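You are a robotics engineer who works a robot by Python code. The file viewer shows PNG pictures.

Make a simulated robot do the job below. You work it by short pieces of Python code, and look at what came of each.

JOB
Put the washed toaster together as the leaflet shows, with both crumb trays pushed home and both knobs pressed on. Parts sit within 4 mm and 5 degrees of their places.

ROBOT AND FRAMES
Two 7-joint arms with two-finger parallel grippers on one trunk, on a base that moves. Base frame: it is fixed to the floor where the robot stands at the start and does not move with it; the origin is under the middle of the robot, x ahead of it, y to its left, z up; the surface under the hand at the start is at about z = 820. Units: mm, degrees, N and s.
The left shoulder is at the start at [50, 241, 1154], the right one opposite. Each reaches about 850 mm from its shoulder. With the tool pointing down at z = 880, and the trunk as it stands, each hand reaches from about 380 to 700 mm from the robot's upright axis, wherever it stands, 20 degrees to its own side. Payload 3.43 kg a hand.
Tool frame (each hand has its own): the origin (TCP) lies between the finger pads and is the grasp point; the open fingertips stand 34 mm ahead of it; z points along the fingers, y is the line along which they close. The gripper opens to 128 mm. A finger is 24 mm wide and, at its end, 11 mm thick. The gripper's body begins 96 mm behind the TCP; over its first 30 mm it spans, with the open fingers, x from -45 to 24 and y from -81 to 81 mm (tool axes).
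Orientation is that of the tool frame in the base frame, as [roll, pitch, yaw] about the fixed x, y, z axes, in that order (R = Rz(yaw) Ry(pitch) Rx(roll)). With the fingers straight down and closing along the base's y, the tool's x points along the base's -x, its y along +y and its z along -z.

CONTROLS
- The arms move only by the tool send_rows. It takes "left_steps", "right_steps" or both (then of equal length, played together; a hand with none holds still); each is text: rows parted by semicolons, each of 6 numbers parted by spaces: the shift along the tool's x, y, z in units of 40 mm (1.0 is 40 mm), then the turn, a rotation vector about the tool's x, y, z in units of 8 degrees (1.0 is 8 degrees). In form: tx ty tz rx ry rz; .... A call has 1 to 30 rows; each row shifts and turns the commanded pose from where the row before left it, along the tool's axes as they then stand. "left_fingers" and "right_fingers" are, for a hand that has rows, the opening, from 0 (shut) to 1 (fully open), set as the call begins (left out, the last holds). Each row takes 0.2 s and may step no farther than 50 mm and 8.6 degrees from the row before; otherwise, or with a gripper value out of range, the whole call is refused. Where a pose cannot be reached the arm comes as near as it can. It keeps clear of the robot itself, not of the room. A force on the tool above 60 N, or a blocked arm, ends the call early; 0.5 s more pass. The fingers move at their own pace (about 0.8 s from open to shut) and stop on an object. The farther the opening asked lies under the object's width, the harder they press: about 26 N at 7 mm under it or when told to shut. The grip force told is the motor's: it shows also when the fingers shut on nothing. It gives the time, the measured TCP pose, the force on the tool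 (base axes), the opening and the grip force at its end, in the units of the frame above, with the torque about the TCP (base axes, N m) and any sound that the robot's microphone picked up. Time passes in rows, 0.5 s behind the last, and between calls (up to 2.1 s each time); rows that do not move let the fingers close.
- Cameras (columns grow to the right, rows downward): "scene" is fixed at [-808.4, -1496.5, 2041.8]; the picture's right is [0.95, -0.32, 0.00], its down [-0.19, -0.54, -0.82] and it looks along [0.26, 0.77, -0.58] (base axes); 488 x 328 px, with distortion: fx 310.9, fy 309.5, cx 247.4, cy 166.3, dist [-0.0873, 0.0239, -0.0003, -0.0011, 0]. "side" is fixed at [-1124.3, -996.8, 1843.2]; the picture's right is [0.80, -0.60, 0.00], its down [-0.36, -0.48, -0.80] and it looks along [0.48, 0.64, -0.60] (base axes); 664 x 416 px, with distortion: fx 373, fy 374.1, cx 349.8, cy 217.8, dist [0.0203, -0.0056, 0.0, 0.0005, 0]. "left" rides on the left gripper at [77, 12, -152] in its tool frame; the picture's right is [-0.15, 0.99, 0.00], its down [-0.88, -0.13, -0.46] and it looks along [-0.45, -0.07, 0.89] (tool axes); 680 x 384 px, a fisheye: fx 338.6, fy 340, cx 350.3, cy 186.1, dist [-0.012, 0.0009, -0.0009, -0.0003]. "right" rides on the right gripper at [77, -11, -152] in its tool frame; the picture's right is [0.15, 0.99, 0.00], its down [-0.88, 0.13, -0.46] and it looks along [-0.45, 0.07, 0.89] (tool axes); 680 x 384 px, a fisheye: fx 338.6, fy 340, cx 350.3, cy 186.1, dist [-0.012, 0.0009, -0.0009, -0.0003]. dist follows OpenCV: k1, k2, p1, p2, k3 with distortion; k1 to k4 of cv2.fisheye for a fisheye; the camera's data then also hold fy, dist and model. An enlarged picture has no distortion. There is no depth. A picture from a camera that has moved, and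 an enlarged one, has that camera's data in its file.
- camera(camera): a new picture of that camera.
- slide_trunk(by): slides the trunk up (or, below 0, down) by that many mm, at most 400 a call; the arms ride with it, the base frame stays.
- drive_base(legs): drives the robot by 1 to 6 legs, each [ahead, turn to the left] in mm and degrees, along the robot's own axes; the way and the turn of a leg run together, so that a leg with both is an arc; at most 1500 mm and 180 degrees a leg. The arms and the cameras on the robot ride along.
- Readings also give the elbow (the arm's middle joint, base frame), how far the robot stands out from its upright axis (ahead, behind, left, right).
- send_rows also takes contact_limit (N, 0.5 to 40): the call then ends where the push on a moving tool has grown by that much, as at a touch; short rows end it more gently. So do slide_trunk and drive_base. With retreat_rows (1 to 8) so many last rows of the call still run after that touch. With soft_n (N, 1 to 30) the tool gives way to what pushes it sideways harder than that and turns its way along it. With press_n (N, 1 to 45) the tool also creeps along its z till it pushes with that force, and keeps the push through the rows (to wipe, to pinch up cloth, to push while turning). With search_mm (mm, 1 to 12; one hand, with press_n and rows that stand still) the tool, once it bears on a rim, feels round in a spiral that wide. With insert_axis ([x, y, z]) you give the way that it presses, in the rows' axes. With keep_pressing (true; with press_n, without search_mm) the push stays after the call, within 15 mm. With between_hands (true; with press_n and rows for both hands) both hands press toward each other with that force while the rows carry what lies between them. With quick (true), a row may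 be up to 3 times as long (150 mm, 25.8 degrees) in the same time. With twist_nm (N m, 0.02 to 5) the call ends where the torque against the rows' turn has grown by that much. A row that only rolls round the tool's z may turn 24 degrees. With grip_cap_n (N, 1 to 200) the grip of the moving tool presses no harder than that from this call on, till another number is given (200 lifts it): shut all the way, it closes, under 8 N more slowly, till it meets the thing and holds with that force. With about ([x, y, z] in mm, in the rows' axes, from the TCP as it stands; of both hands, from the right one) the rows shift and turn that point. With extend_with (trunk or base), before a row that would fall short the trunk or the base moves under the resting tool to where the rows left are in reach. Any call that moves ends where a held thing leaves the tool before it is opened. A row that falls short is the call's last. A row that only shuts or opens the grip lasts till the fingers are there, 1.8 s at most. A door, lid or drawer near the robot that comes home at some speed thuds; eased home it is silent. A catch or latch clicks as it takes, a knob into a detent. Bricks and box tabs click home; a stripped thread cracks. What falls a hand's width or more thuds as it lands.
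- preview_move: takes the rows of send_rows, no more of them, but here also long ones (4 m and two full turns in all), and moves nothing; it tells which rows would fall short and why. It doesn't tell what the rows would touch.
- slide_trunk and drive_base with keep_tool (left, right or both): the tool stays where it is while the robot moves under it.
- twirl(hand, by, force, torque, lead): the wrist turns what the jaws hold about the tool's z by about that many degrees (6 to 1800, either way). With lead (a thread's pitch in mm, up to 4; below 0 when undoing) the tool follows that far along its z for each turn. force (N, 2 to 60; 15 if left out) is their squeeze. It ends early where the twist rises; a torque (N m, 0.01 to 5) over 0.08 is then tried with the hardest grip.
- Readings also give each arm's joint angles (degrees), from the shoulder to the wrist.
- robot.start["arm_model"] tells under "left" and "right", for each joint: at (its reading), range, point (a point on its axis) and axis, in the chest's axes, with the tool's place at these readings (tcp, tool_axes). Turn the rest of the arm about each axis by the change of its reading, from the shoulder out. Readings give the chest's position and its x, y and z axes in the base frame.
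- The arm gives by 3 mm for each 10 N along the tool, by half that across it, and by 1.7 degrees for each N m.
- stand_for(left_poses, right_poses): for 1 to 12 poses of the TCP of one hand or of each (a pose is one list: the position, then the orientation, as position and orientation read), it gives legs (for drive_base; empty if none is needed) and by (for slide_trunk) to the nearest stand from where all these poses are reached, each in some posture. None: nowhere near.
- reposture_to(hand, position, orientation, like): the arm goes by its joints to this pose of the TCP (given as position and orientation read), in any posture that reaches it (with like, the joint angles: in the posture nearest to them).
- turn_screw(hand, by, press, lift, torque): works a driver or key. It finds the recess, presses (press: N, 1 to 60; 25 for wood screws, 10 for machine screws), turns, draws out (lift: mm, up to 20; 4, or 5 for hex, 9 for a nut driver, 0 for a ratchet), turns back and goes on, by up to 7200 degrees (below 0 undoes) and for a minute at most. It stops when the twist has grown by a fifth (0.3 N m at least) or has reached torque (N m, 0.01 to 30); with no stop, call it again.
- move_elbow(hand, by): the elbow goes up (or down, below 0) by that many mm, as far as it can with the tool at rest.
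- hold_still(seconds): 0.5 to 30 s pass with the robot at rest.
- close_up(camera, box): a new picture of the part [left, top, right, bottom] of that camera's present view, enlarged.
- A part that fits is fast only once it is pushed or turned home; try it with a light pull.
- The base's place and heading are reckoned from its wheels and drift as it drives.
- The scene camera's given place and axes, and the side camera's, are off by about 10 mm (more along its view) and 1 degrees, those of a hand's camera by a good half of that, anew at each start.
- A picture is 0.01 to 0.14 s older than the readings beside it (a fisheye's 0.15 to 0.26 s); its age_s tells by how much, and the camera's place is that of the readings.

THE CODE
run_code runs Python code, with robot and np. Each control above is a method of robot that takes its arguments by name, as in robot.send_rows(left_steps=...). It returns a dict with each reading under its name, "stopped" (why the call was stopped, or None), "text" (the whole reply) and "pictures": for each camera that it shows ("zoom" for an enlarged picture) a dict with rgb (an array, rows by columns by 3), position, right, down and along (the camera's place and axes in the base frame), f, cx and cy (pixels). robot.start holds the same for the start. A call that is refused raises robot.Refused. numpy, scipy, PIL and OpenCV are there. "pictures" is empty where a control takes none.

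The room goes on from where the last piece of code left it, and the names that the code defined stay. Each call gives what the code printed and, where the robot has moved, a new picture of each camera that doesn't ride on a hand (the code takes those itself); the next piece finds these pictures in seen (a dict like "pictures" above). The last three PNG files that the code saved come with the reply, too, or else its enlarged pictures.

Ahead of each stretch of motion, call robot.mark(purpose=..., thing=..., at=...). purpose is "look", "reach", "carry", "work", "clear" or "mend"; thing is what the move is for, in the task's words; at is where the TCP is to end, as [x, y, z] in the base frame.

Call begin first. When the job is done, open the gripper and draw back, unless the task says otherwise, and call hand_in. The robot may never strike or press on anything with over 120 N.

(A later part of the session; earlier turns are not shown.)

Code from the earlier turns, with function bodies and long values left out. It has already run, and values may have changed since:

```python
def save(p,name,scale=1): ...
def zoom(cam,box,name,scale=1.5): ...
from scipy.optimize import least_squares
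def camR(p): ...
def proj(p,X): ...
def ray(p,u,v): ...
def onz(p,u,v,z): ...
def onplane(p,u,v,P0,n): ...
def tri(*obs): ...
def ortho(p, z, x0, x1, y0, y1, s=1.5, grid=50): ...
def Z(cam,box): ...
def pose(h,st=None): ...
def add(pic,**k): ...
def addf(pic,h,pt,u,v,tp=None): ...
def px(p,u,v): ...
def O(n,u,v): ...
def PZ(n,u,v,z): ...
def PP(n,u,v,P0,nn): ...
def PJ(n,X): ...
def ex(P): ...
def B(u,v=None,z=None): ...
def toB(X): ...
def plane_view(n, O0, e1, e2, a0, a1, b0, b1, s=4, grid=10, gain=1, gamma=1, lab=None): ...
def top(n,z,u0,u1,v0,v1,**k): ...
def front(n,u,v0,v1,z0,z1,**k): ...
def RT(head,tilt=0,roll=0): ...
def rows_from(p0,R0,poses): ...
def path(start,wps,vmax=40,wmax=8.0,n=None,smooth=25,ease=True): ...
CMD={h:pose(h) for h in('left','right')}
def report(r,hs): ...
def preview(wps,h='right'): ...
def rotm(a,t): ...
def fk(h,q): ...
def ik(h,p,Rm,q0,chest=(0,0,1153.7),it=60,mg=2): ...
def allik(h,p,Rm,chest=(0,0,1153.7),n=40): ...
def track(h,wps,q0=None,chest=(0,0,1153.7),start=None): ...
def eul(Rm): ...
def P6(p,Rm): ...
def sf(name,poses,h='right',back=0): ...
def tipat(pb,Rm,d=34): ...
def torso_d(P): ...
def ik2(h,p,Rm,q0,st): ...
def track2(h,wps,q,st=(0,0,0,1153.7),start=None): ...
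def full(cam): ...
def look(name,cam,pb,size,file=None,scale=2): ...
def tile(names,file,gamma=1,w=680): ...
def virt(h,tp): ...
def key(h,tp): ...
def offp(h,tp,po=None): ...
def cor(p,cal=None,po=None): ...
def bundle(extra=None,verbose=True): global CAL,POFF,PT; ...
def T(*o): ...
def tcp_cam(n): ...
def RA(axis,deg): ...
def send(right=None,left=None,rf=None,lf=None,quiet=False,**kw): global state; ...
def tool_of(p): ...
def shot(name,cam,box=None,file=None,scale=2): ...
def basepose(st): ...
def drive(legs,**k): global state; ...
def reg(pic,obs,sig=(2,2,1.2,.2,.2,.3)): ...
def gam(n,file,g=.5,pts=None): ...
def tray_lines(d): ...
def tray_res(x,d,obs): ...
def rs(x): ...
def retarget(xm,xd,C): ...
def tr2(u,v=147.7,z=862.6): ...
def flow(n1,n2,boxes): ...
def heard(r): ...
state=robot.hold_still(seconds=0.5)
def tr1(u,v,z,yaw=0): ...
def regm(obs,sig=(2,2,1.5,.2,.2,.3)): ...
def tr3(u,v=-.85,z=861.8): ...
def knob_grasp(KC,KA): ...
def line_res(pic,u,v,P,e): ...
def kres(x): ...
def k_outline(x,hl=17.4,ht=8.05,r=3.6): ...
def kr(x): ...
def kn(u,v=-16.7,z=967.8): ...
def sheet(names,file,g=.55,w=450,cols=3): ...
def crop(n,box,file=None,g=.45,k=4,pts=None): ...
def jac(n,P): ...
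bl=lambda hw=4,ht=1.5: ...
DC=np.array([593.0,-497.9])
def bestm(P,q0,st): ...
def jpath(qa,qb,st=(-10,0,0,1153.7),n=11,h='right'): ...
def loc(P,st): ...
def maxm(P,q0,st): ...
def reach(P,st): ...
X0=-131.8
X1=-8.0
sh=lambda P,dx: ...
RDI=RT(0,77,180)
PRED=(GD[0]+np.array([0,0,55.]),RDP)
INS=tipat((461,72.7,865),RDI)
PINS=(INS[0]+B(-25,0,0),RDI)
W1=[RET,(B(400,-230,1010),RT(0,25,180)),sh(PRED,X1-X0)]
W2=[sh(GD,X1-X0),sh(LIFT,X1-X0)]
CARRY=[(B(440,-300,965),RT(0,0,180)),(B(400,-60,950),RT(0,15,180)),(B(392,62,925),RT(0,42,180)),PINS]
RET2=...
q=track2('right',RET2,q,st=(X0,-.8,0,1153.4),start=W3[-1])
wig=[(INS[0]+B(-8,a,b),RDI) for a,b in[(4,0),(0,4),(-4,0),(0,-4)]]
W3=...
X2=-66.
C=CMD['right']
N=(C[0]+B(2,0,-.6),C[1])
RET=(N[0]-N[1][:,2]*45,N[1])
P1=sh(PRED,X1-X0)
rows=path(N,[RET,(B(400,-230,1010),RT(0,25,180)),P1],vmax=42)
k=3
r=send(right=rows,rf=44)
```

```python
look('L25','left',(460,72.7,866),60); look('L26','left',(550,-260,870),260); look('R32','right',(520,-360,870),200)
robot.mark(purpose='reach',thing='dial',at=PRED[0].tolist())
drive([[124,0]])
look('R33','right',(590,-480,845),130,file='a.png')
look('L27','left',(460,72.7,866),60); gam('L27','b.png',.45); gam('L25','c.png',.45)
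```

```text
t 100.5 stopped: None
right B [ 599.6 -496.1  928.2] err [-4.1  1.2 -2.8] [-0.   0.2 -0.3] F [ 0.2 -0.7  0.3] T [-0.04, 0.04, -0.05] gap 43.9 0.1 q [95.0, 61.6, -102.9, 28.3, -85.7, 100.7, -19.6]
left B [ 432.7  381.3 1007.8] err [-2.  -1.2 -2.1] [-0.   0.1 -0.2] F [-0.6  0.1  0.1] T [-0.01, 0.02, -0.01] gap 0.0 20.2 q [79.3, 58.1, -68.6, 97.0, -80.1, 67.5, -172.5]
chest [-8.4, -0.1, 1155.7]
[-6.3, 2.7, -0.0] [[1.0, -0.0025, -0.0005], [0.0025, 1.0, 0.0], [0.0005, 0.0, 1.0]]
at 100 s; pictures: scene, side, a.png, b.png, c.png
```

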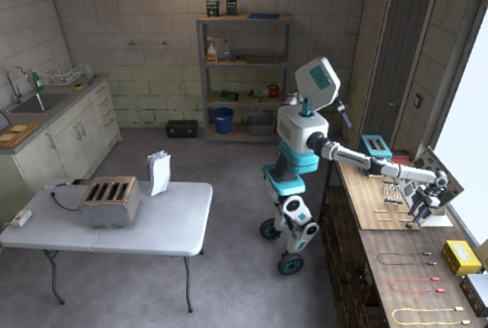

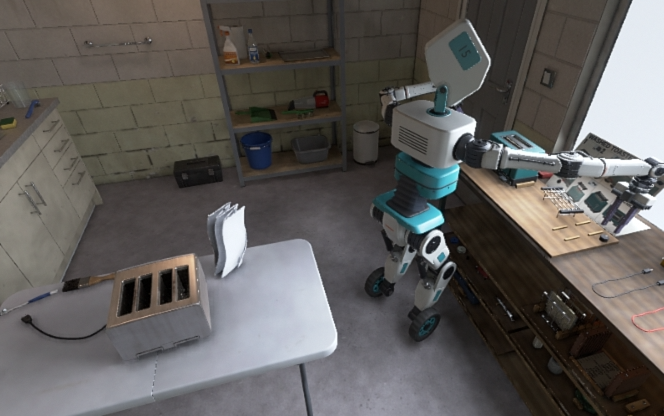

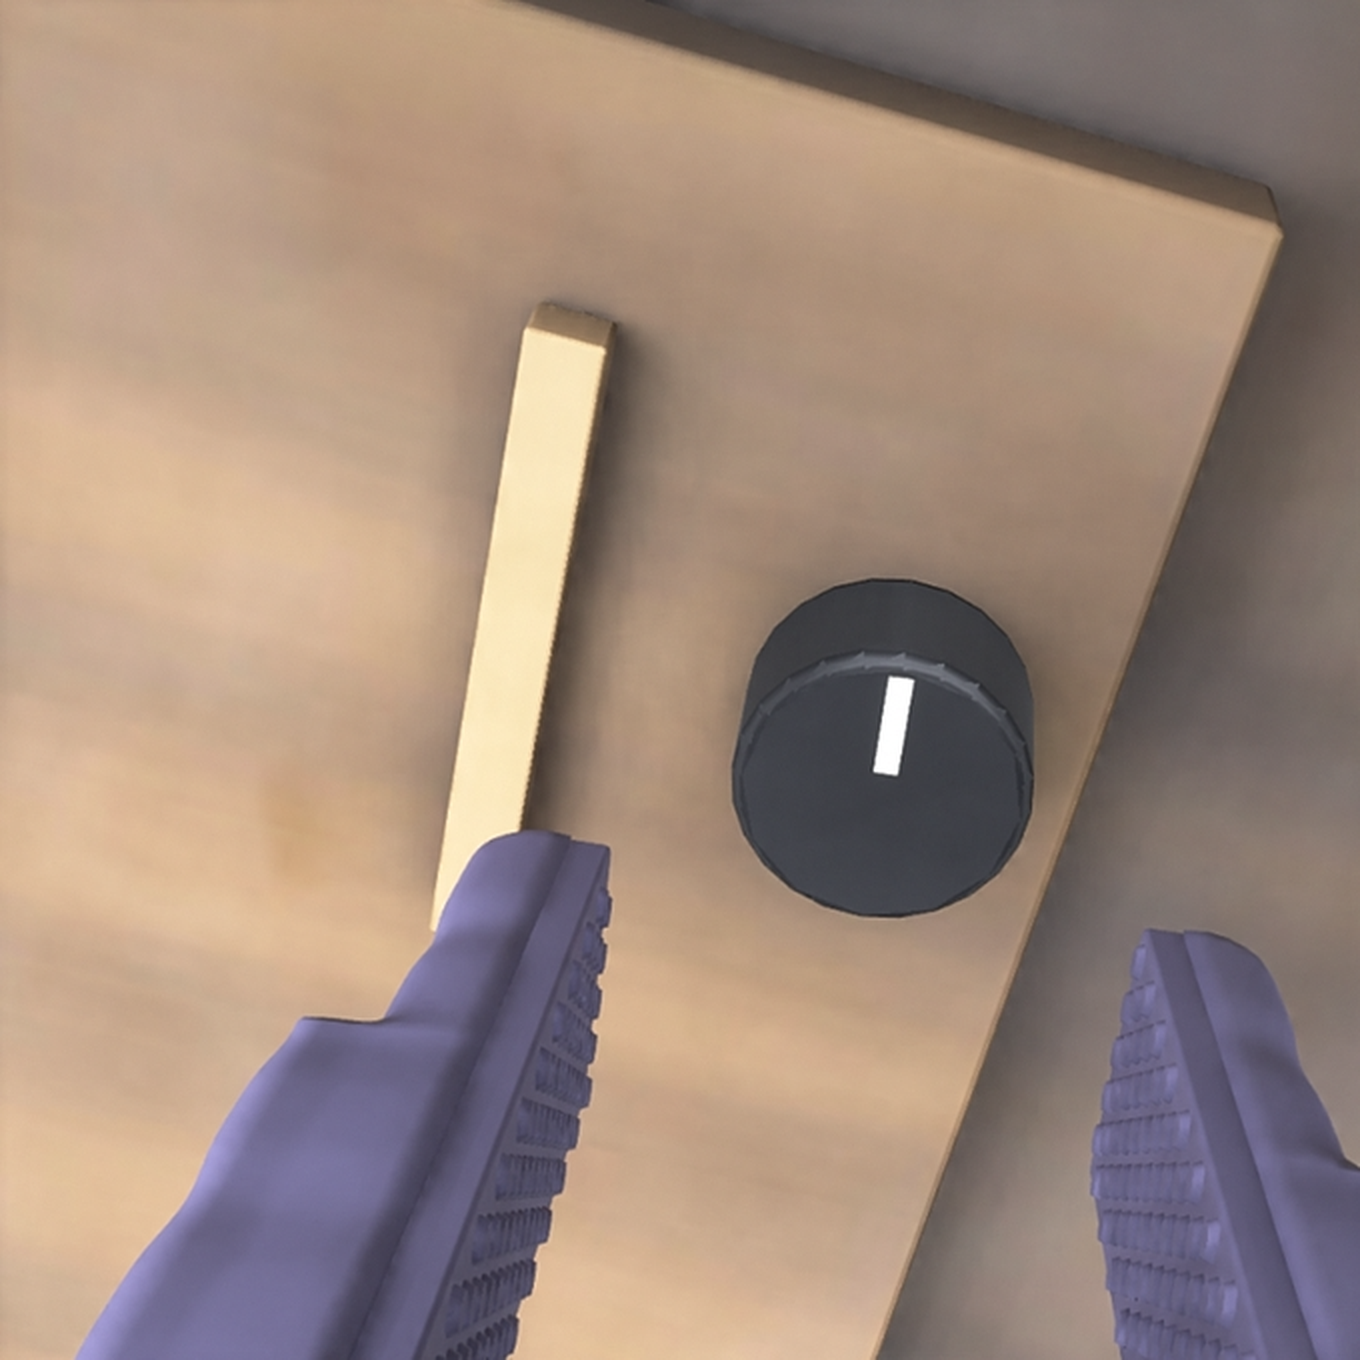

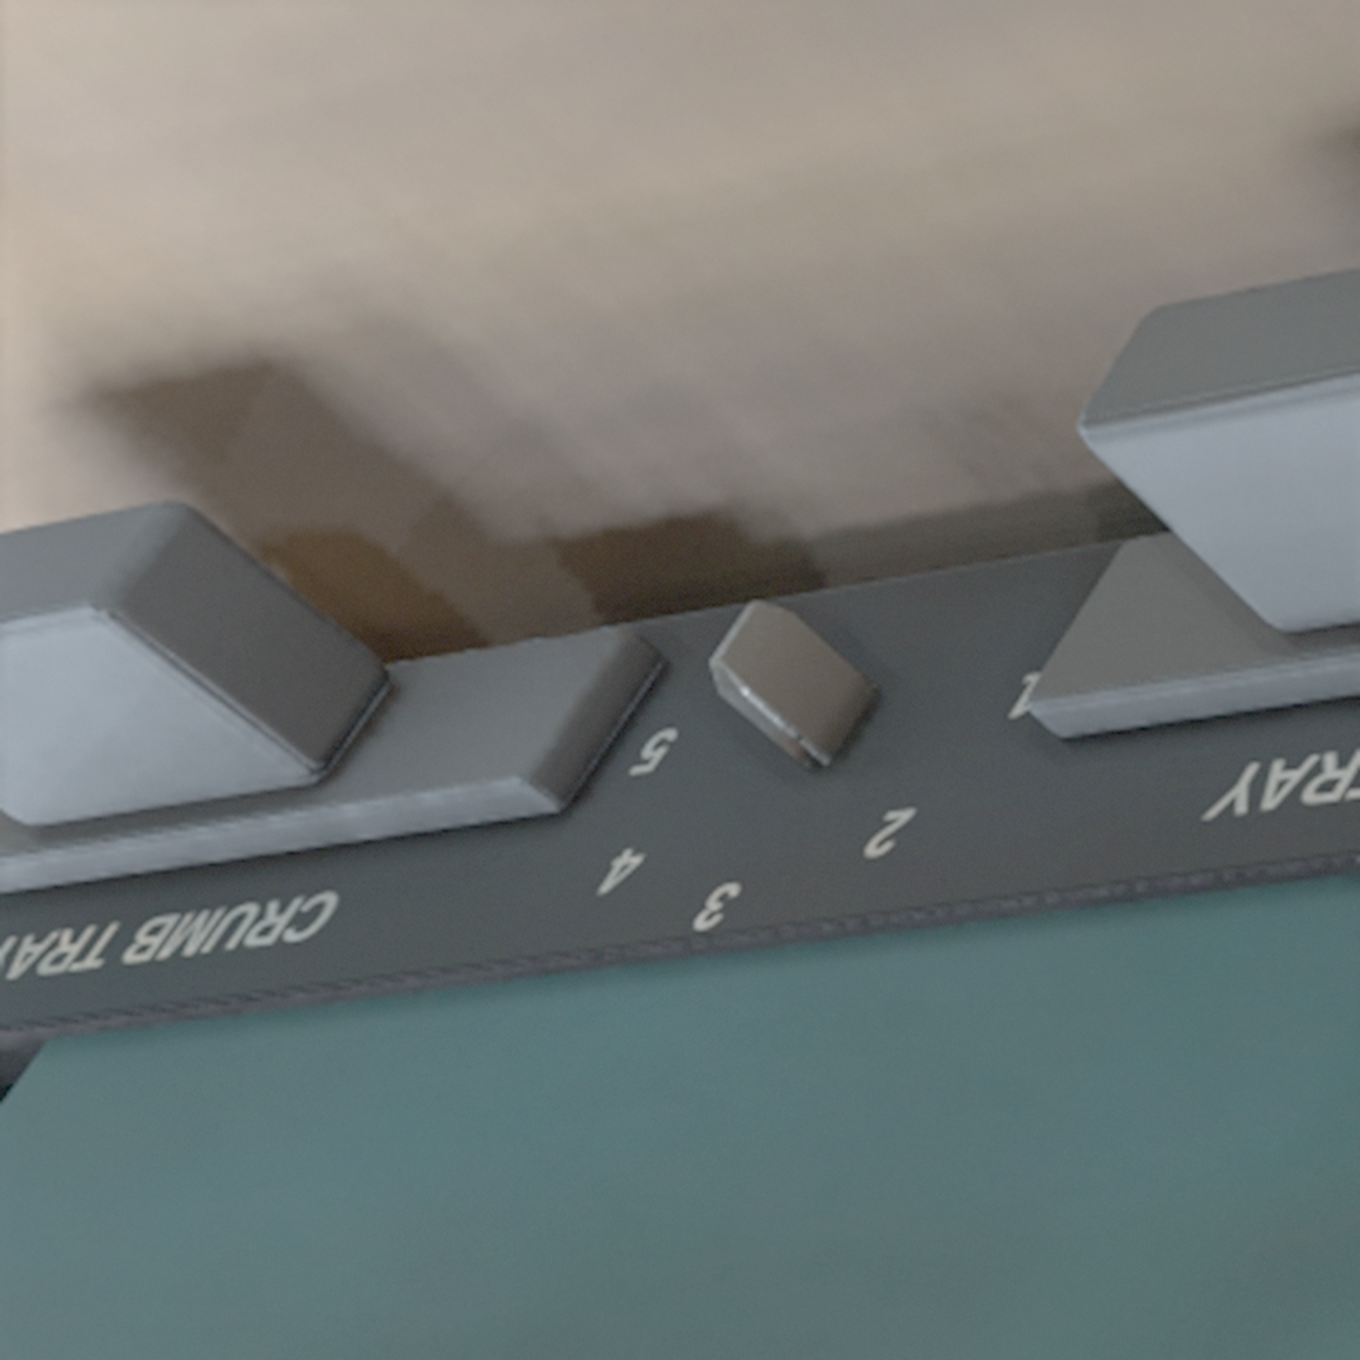

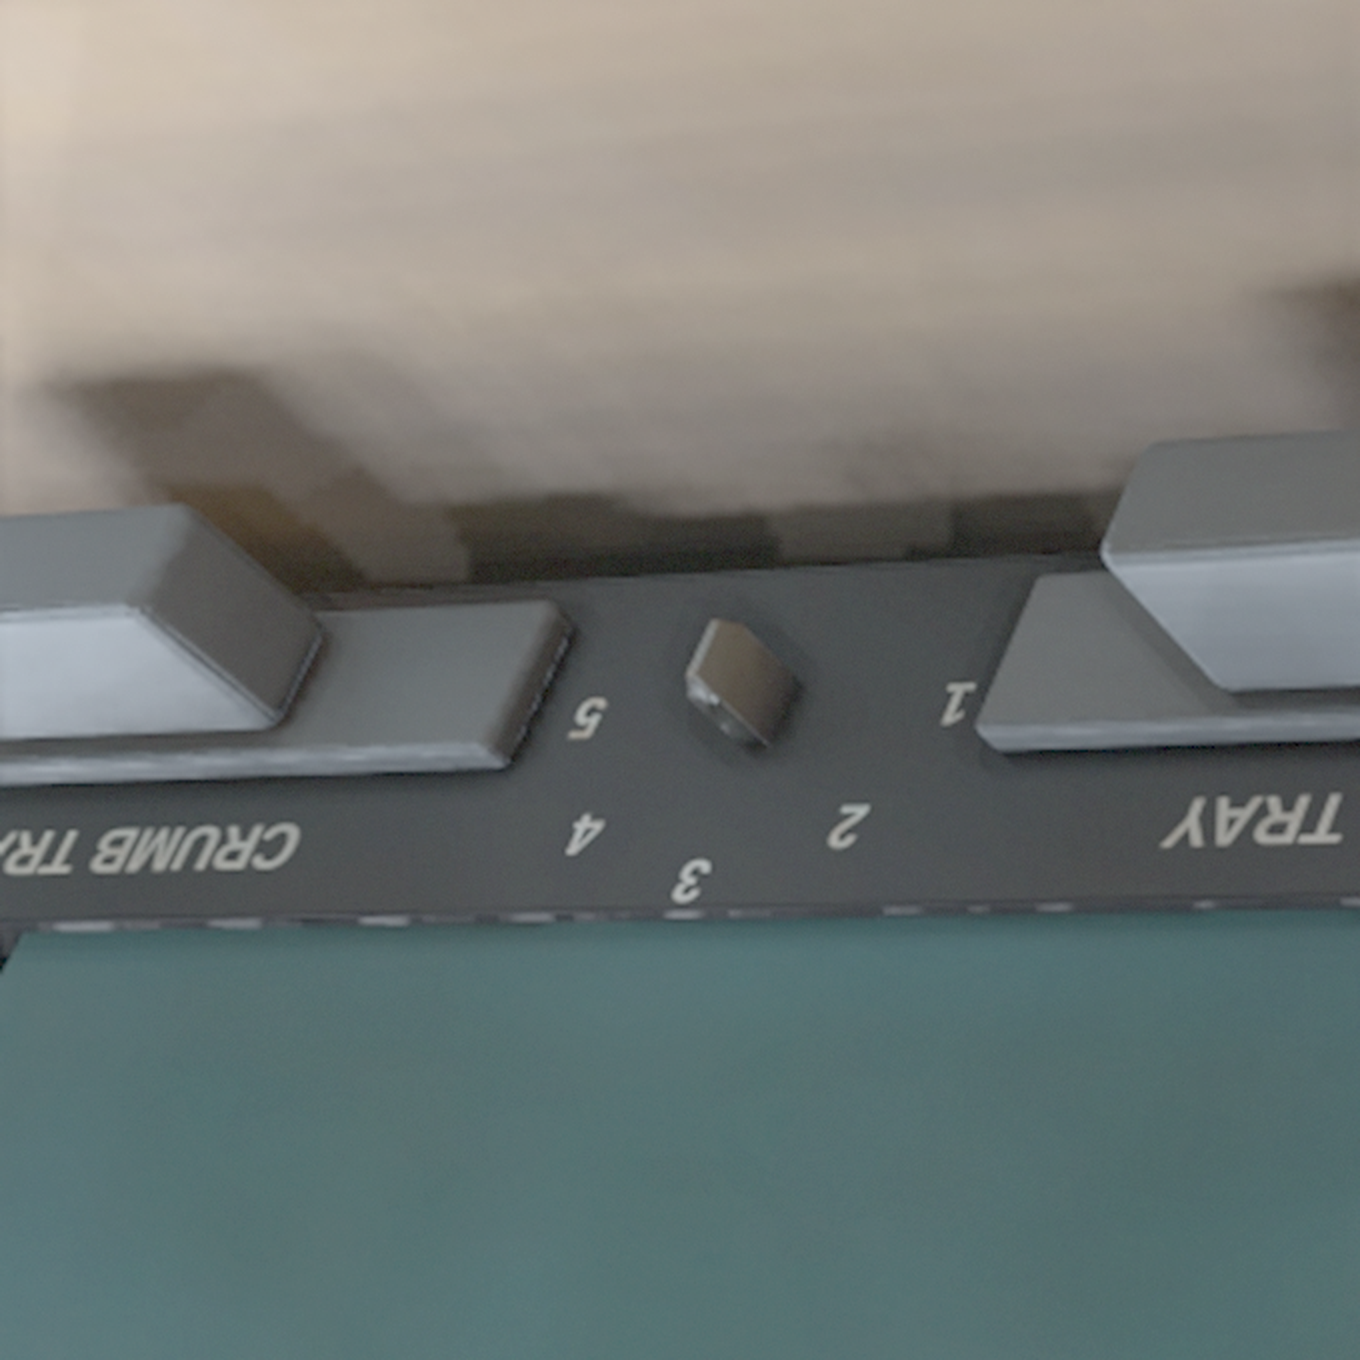

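```python
for n in ('Cfl','Cfr','Cnl','bFR','dO','dI','g1','g2','g3','g4','g5'): print(n,toB(PT[n]),PJ('R33',PT[n]) if n[0]!='g' else '')
TP=regm([('R33','Cfl',526,328),('R33','Cfr',603,347),('R33','bFR',1281,235),('R33','dO',901,679),('R33','dI',886,774)],sig=(3,3,1.5,.2,.2,.3))
for n in ('Cfl','Cfr','Cnl','bFR','dO','dI'): print(n,PJ('R33',PT[n]))
a=np.radians(np.arange(0,361,10))
circ=lambda c,rr,z:np.c_[c[0]+rr*np.cos(a),c[1]+rr*np.sin(a),np.full(len(a),z)]
crop('R33',(710,575,1060,925),'a.png',g=.6,k=3.8,pts=[circ(DC,15.2,836),circ(DC,15.2,853),circ(DC,14,854.4)])
print('cmd',toB(CMD['right'][0]))
```

```text
Cfl [ 625.  -454.4  843.8] [518.3 343.9]
Cfr [ 625.  -461.8  843.9] [596.1 365.9]
Cnl [ 555.5 -454.3  843.2] [426.8 936.7]
bFR [ 649.3 -520.5  835.8] [1268.7  252.4]
dO [ 605.4 -496.4  854.4] [892.7 691.2]
dI [ 594.9 -497.6  854.3] [878.  784.3]
g1 [468.1  94.2 861.4] 
g2 [467.9  87.9 874.4] 
g3 [467.8  72.7 879.8] 
g4 [467.7  57.4 874.6] 
g5 [467.9  51.1 861.1] 
reg off [-1.9  0.4 -0.6] [0.02, 0.01, 0.05] rms 0.34 tcp [ 601.2 -497.   927.4]
Cfl [524.9 327.3]
Cfr [603.3 349.6]
Cnl [431.1 926.3]
bFR [1281.   235.8]
dO [901.4 678.1]
dI [886.3 772.1]
cmd [ 603.7 -497.3  931. ]
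at 100 s; pictures: a.png
```

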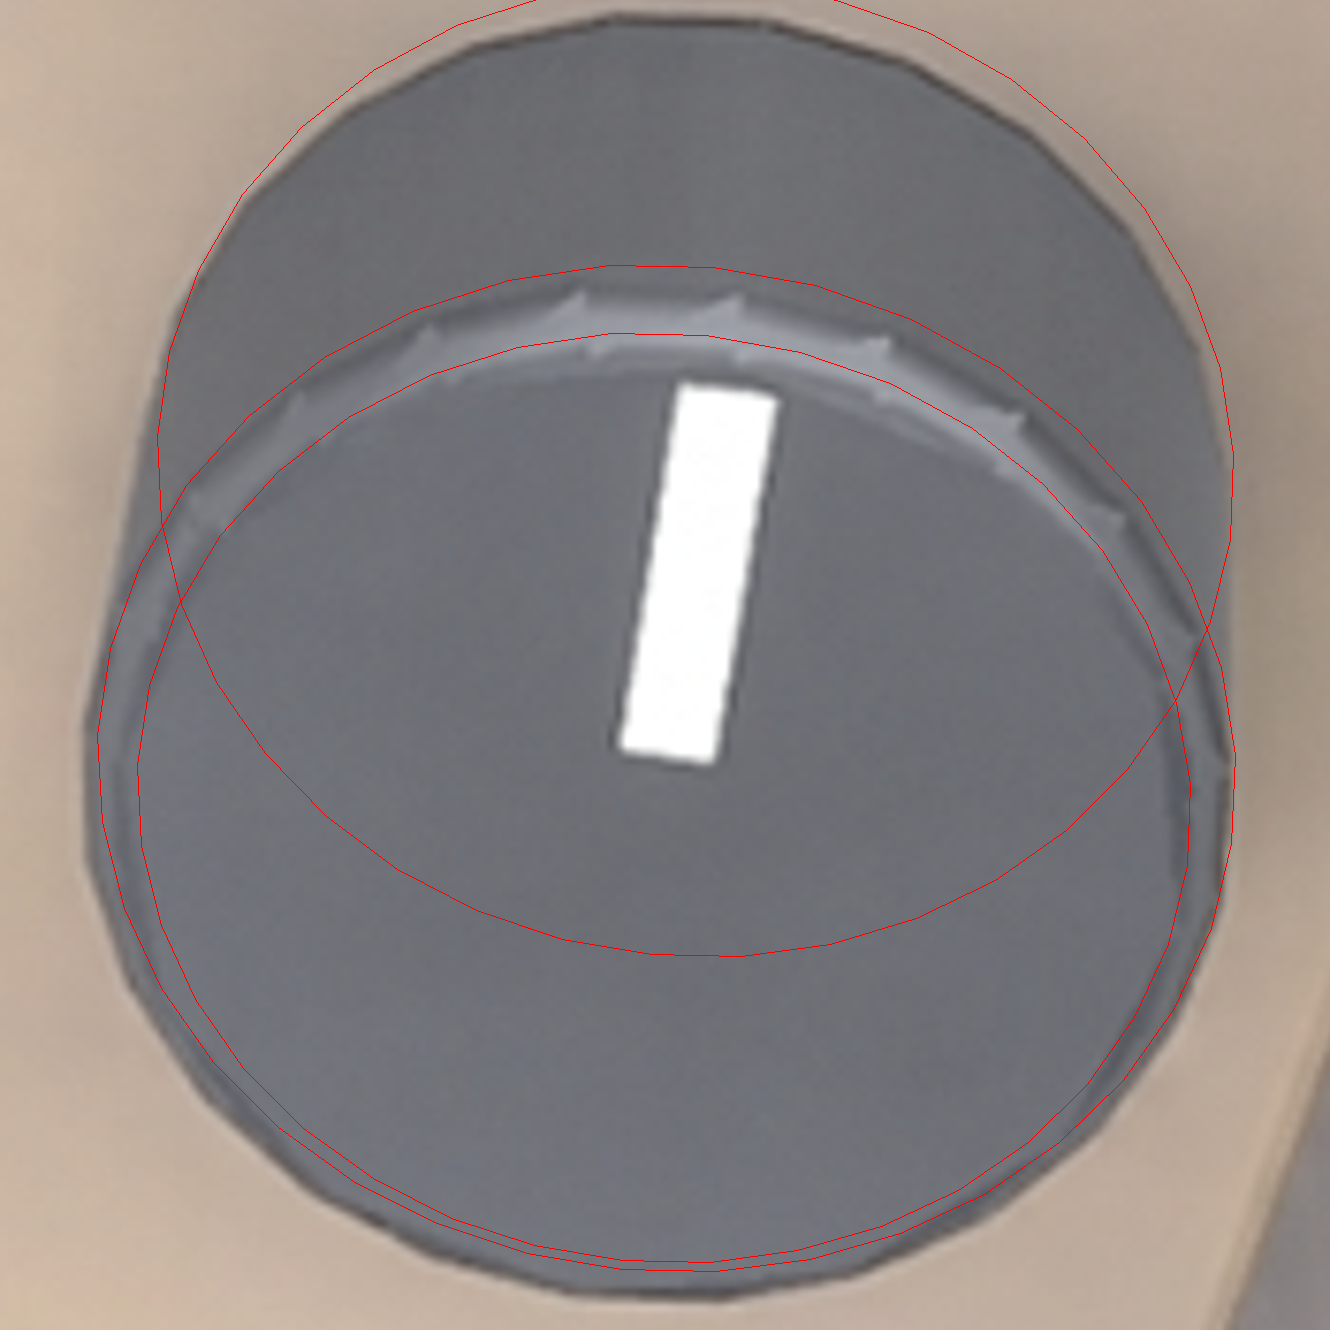

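```python
cp=lambda x,y:(710+x/3.8,575+y/3.8)
mo=toB(PZ('R33',*cp(728,392),854.4)); mi=toB(PZ('R33',*cp(668,757),854.4)); ang=np.degrees(np.arctan2(*(mo-mi)[1::-1])); print(mo,mi,ang)
E=np.array([toB(PZ('R33',*cp(*p),852.6)) for p in[(84,790),(128,985),(310,1195),(570,1295),(720,1302),(975,1225),(1100,1135),(1222,890),(580,295),(885,340),(430,328)]])
s=least_squares(lambda x:np.linalg.norm(E[:,:2]-x[:2],axis=1)-x[2],[593,-498,15]); print(s.x,np.round(s.fun,2))
DC=s.x[:2]; md=np.array([np.cos(np.radians(ang)),np.sin(np.radians(ang))])
RDP=RT(180+ang,13); GD=tipat((*(DC+3*md),842),RDP)
CMD['right']=TP
rows=path(TP,[(GD[0]+np.array([0,0,22.]),RDP),GD],vmax=18,smooth=8)
print(len(rows)); preview(rows)
```

```text
[ 605.4 -496.4  854.4] [ 594.8 -497.6  854.4] 6.378029652017034
[ 591.8 -498.    15.4] [-0.   0.   0.1 -0.1 -0.  -0.1  0.1 -0.  -0.  -0.  -0. ]
5
every row is in reach
at 100 s; pictures: scene, side
```

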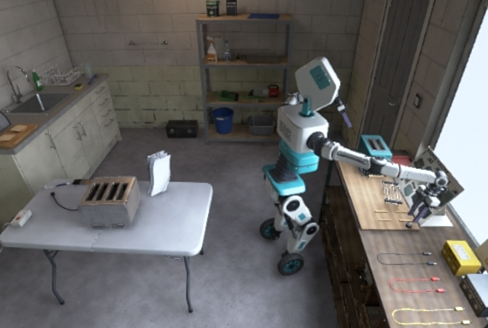

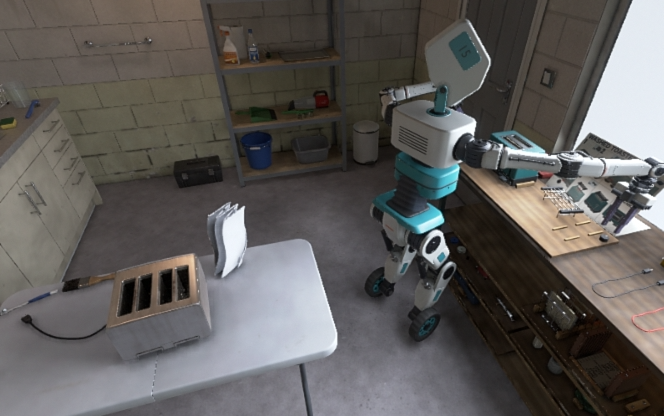

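```python
robot.mark(purpose='reach',thing='dial',at=GD[0].tolist())
r=send(right=rows)
look('R34','right',(592,-490,845),110,file='a.png')
look('S13','side',(592,-498,860),160,file='b.png')
```

```text
t 101.9 stopped: None
right B [ 602.6 -497.4  876. ] err [ 0.2 -0.6  0.9] [ 0.1 -0.2 -0.1] F [-0.6 -1.4  0.7] T [0.03, 0.01, 0.03] gap 43.9 0.0 q [86.9, 60.9, -101.4, 27.2, -82.5, 94.4, -20.3]
right joints allow a turn about the tool's z of [190.0, -150.0]
chest [-8.3, -0.1, 1155.7]
at 102 s; pictures: scene, side, a.png, b.png
```

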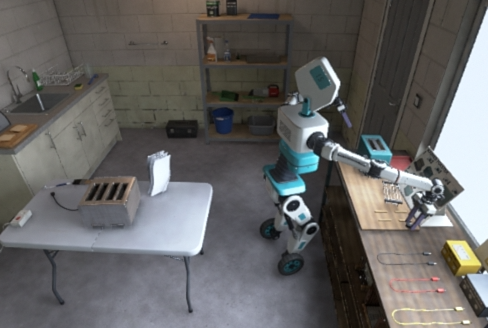

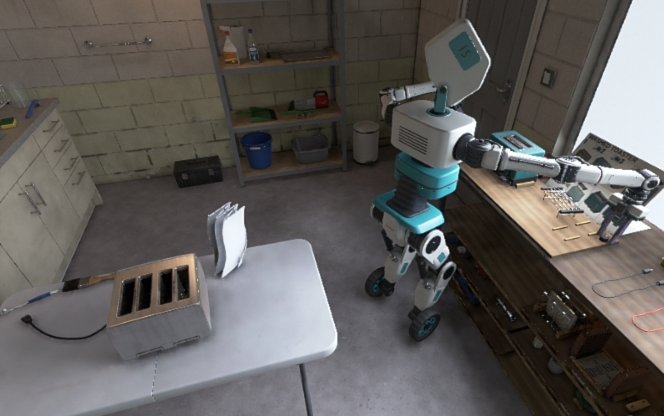

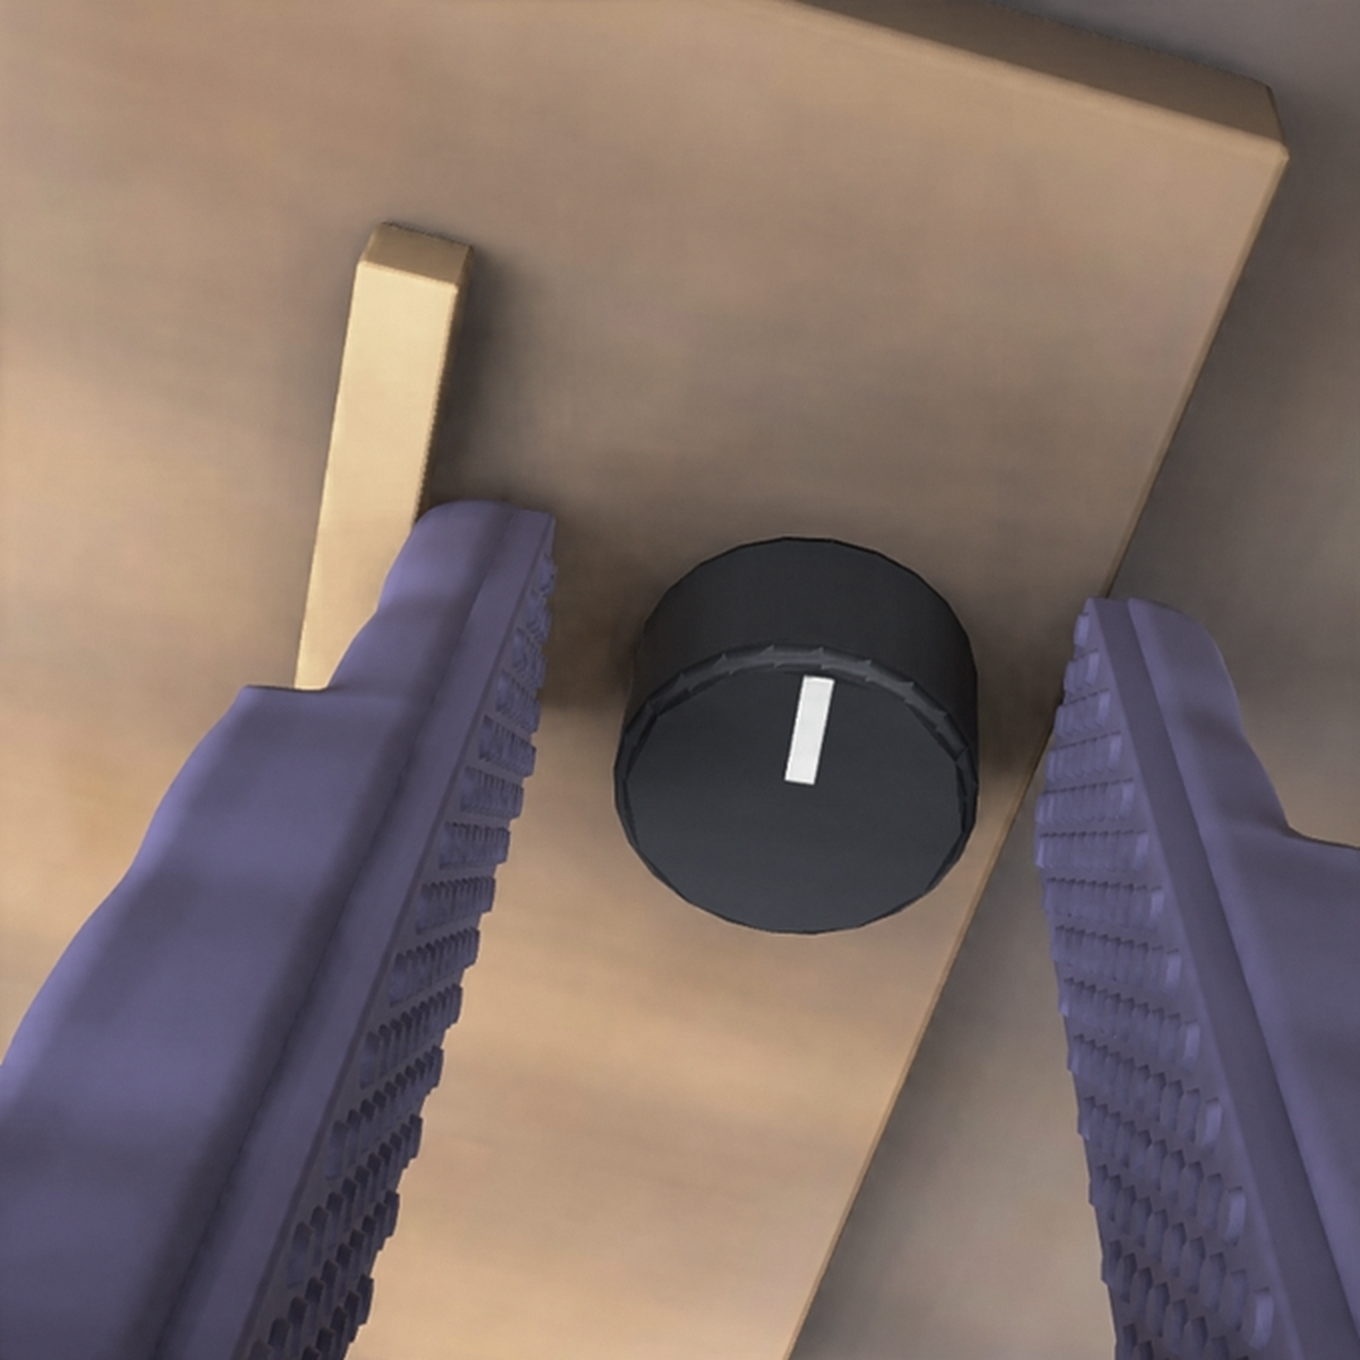

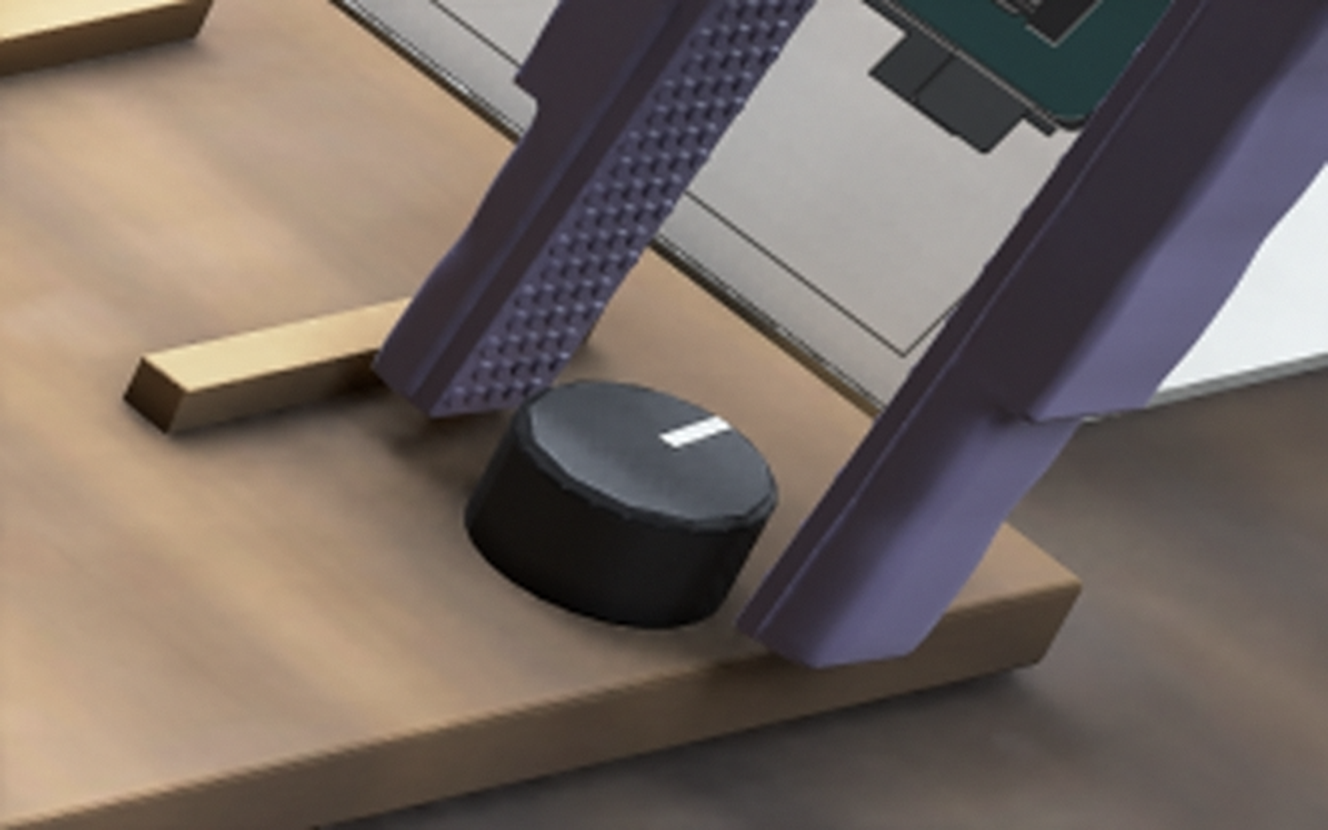

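```python
r=send(right=[CMD['right']],rf=0)
look('R35','right',(592,-490,845),110,file='a.png')
```

```text
t 102.9 stopped: None
right B [ 602.7 -497.2  875.8] err [ 0.3 -0.4  0.7] [ 0.1 -0.3 -0.1] F [0.9 1.4 0.8] T [-0.01, 0.01, 0.02] gap 30.0 25.8 q [86.9, 60.9, -101.4, 27.2, -82.5, 94.3, -20.3]
left_mean force [0.03, 0.14, -0.03]
right_mean force [0.02, 0.3, -0.22]
right joints allow a turn about the tool's z of [190.0, -150.0]
chest [-8.2, -0.1, 1155.7]
at 103 s; pictures: scene, side, a.png
```

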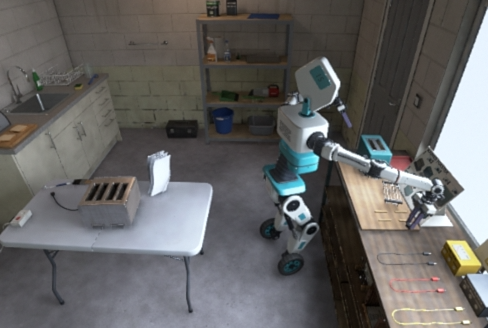

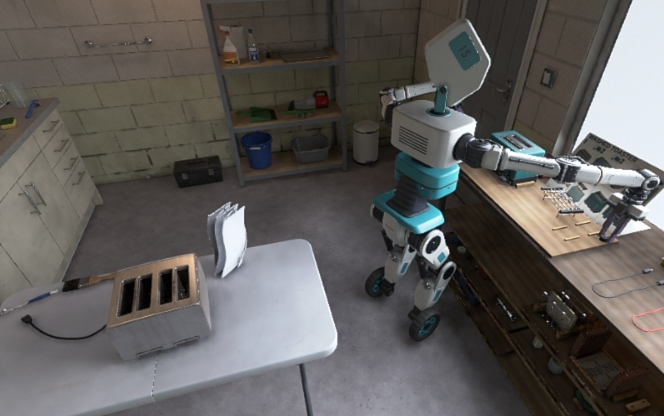

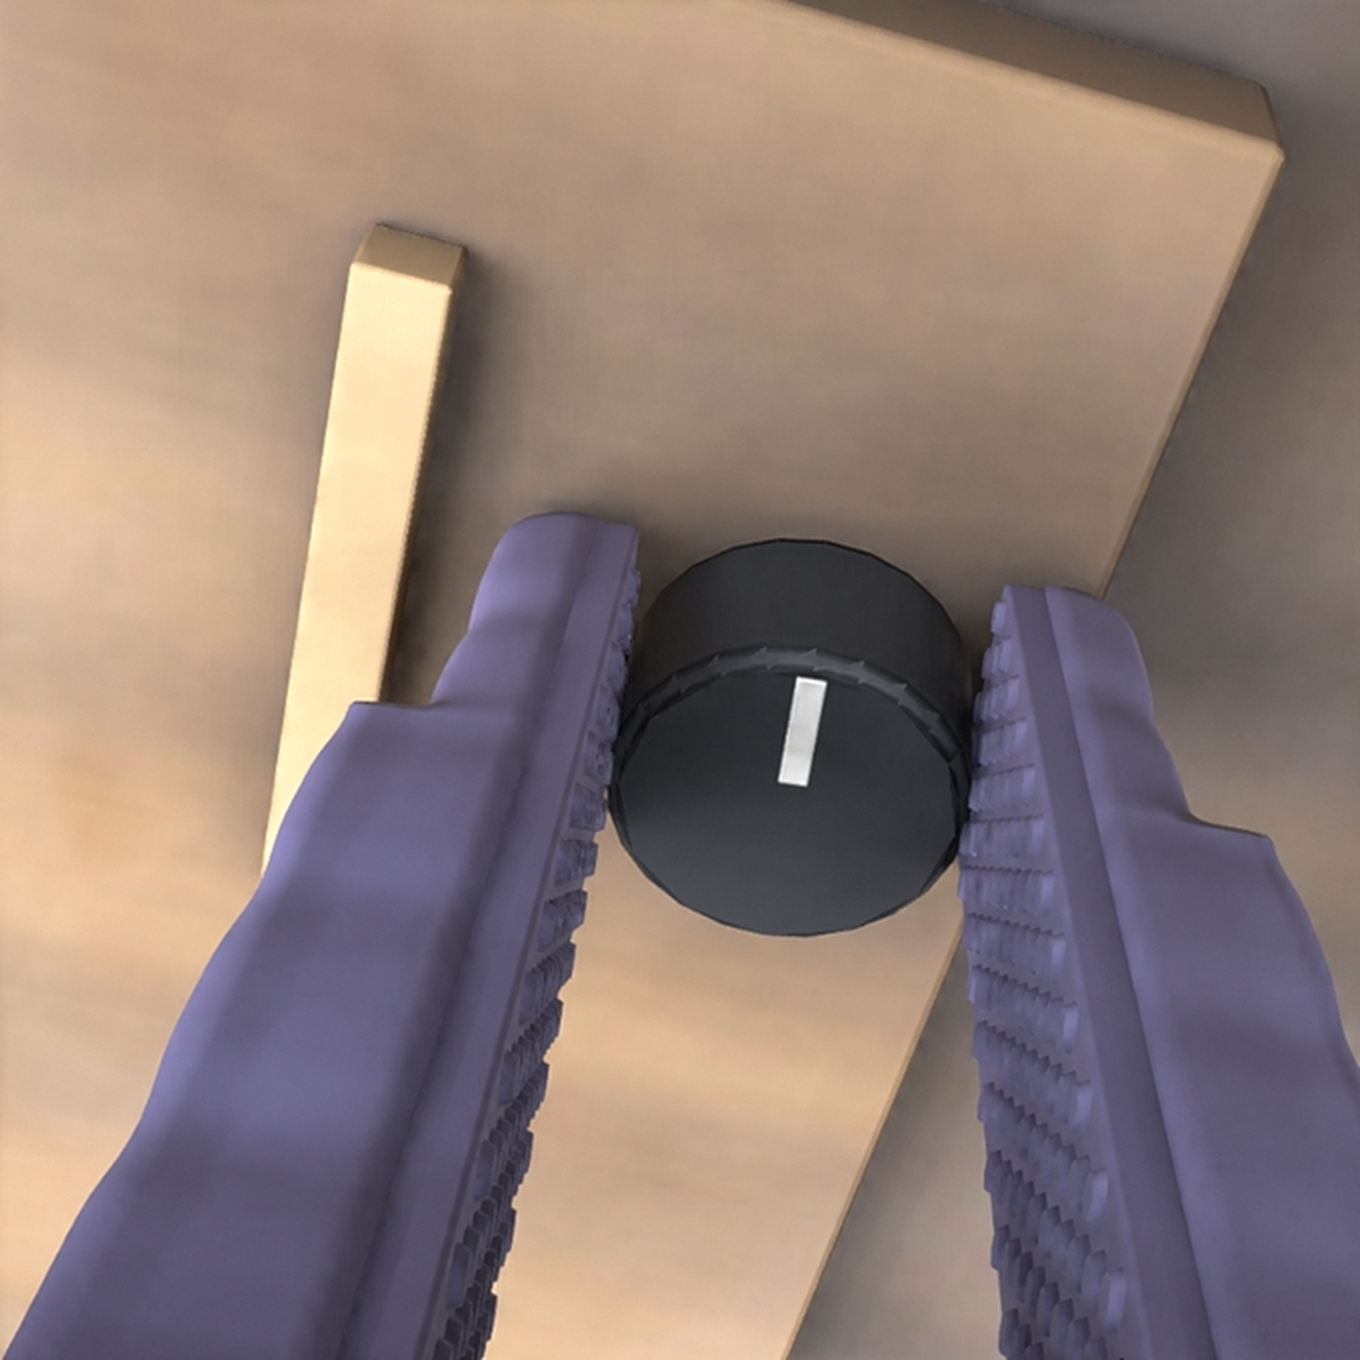

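```python
TG=regm([('R35','Cfl',352,262),('R35','Cfr',449,289),('R35','bFR',1283,157),('R35','dO',812,680),('R35','dI',793,784)],sig=(3,3,1.5,.2,.2,.3))
crop('R35',(590,520,1010,940),'a.png',g=.6,k=3.2,pts=[circ(DC,15.4,836),circ(DC,15.4,852.6),[toB(PT['dO']),toB(PT['dI'])]])
regm([('L27','g2',889,833),('L27','g3',716,906),('L27','g4',622,870),('L27','g5',654,751)],sig=(3,3,1.5,.2,.2,.3))
regm([('L25','g1',958,704),('L25','g2',849,826),('L25','g3',692,881),('L25','g4',586,833),('L25','g5',589,718)],sig=(3,3,1.5,.2,.2,.3))
crop('L27',(670,570,910,810),'b.png',g=.45,k=5.5); crop('L25',(630,570,870,810),'c.png',g=.45,k=5.5)
```

```text
reg off [ 0.7  1.3 -1.8] [0.03, 0.0, 0.09] rms 0.33 tcp [ 603.4 -496.6  874.5]
reg off [-0.1 -0.9  0.4] [-0.03, -0.03, 0.05] rms 0.46 tcp [ 432.5  381.8 1008. ]
reg off [-0.9  0.2 -0.5] [0.05, 0.03, -0.03] rms 0.31 tcp [ 317.2  340.4 1008. ]
at 103 s; pictures: a.png, b.png, c.png
```

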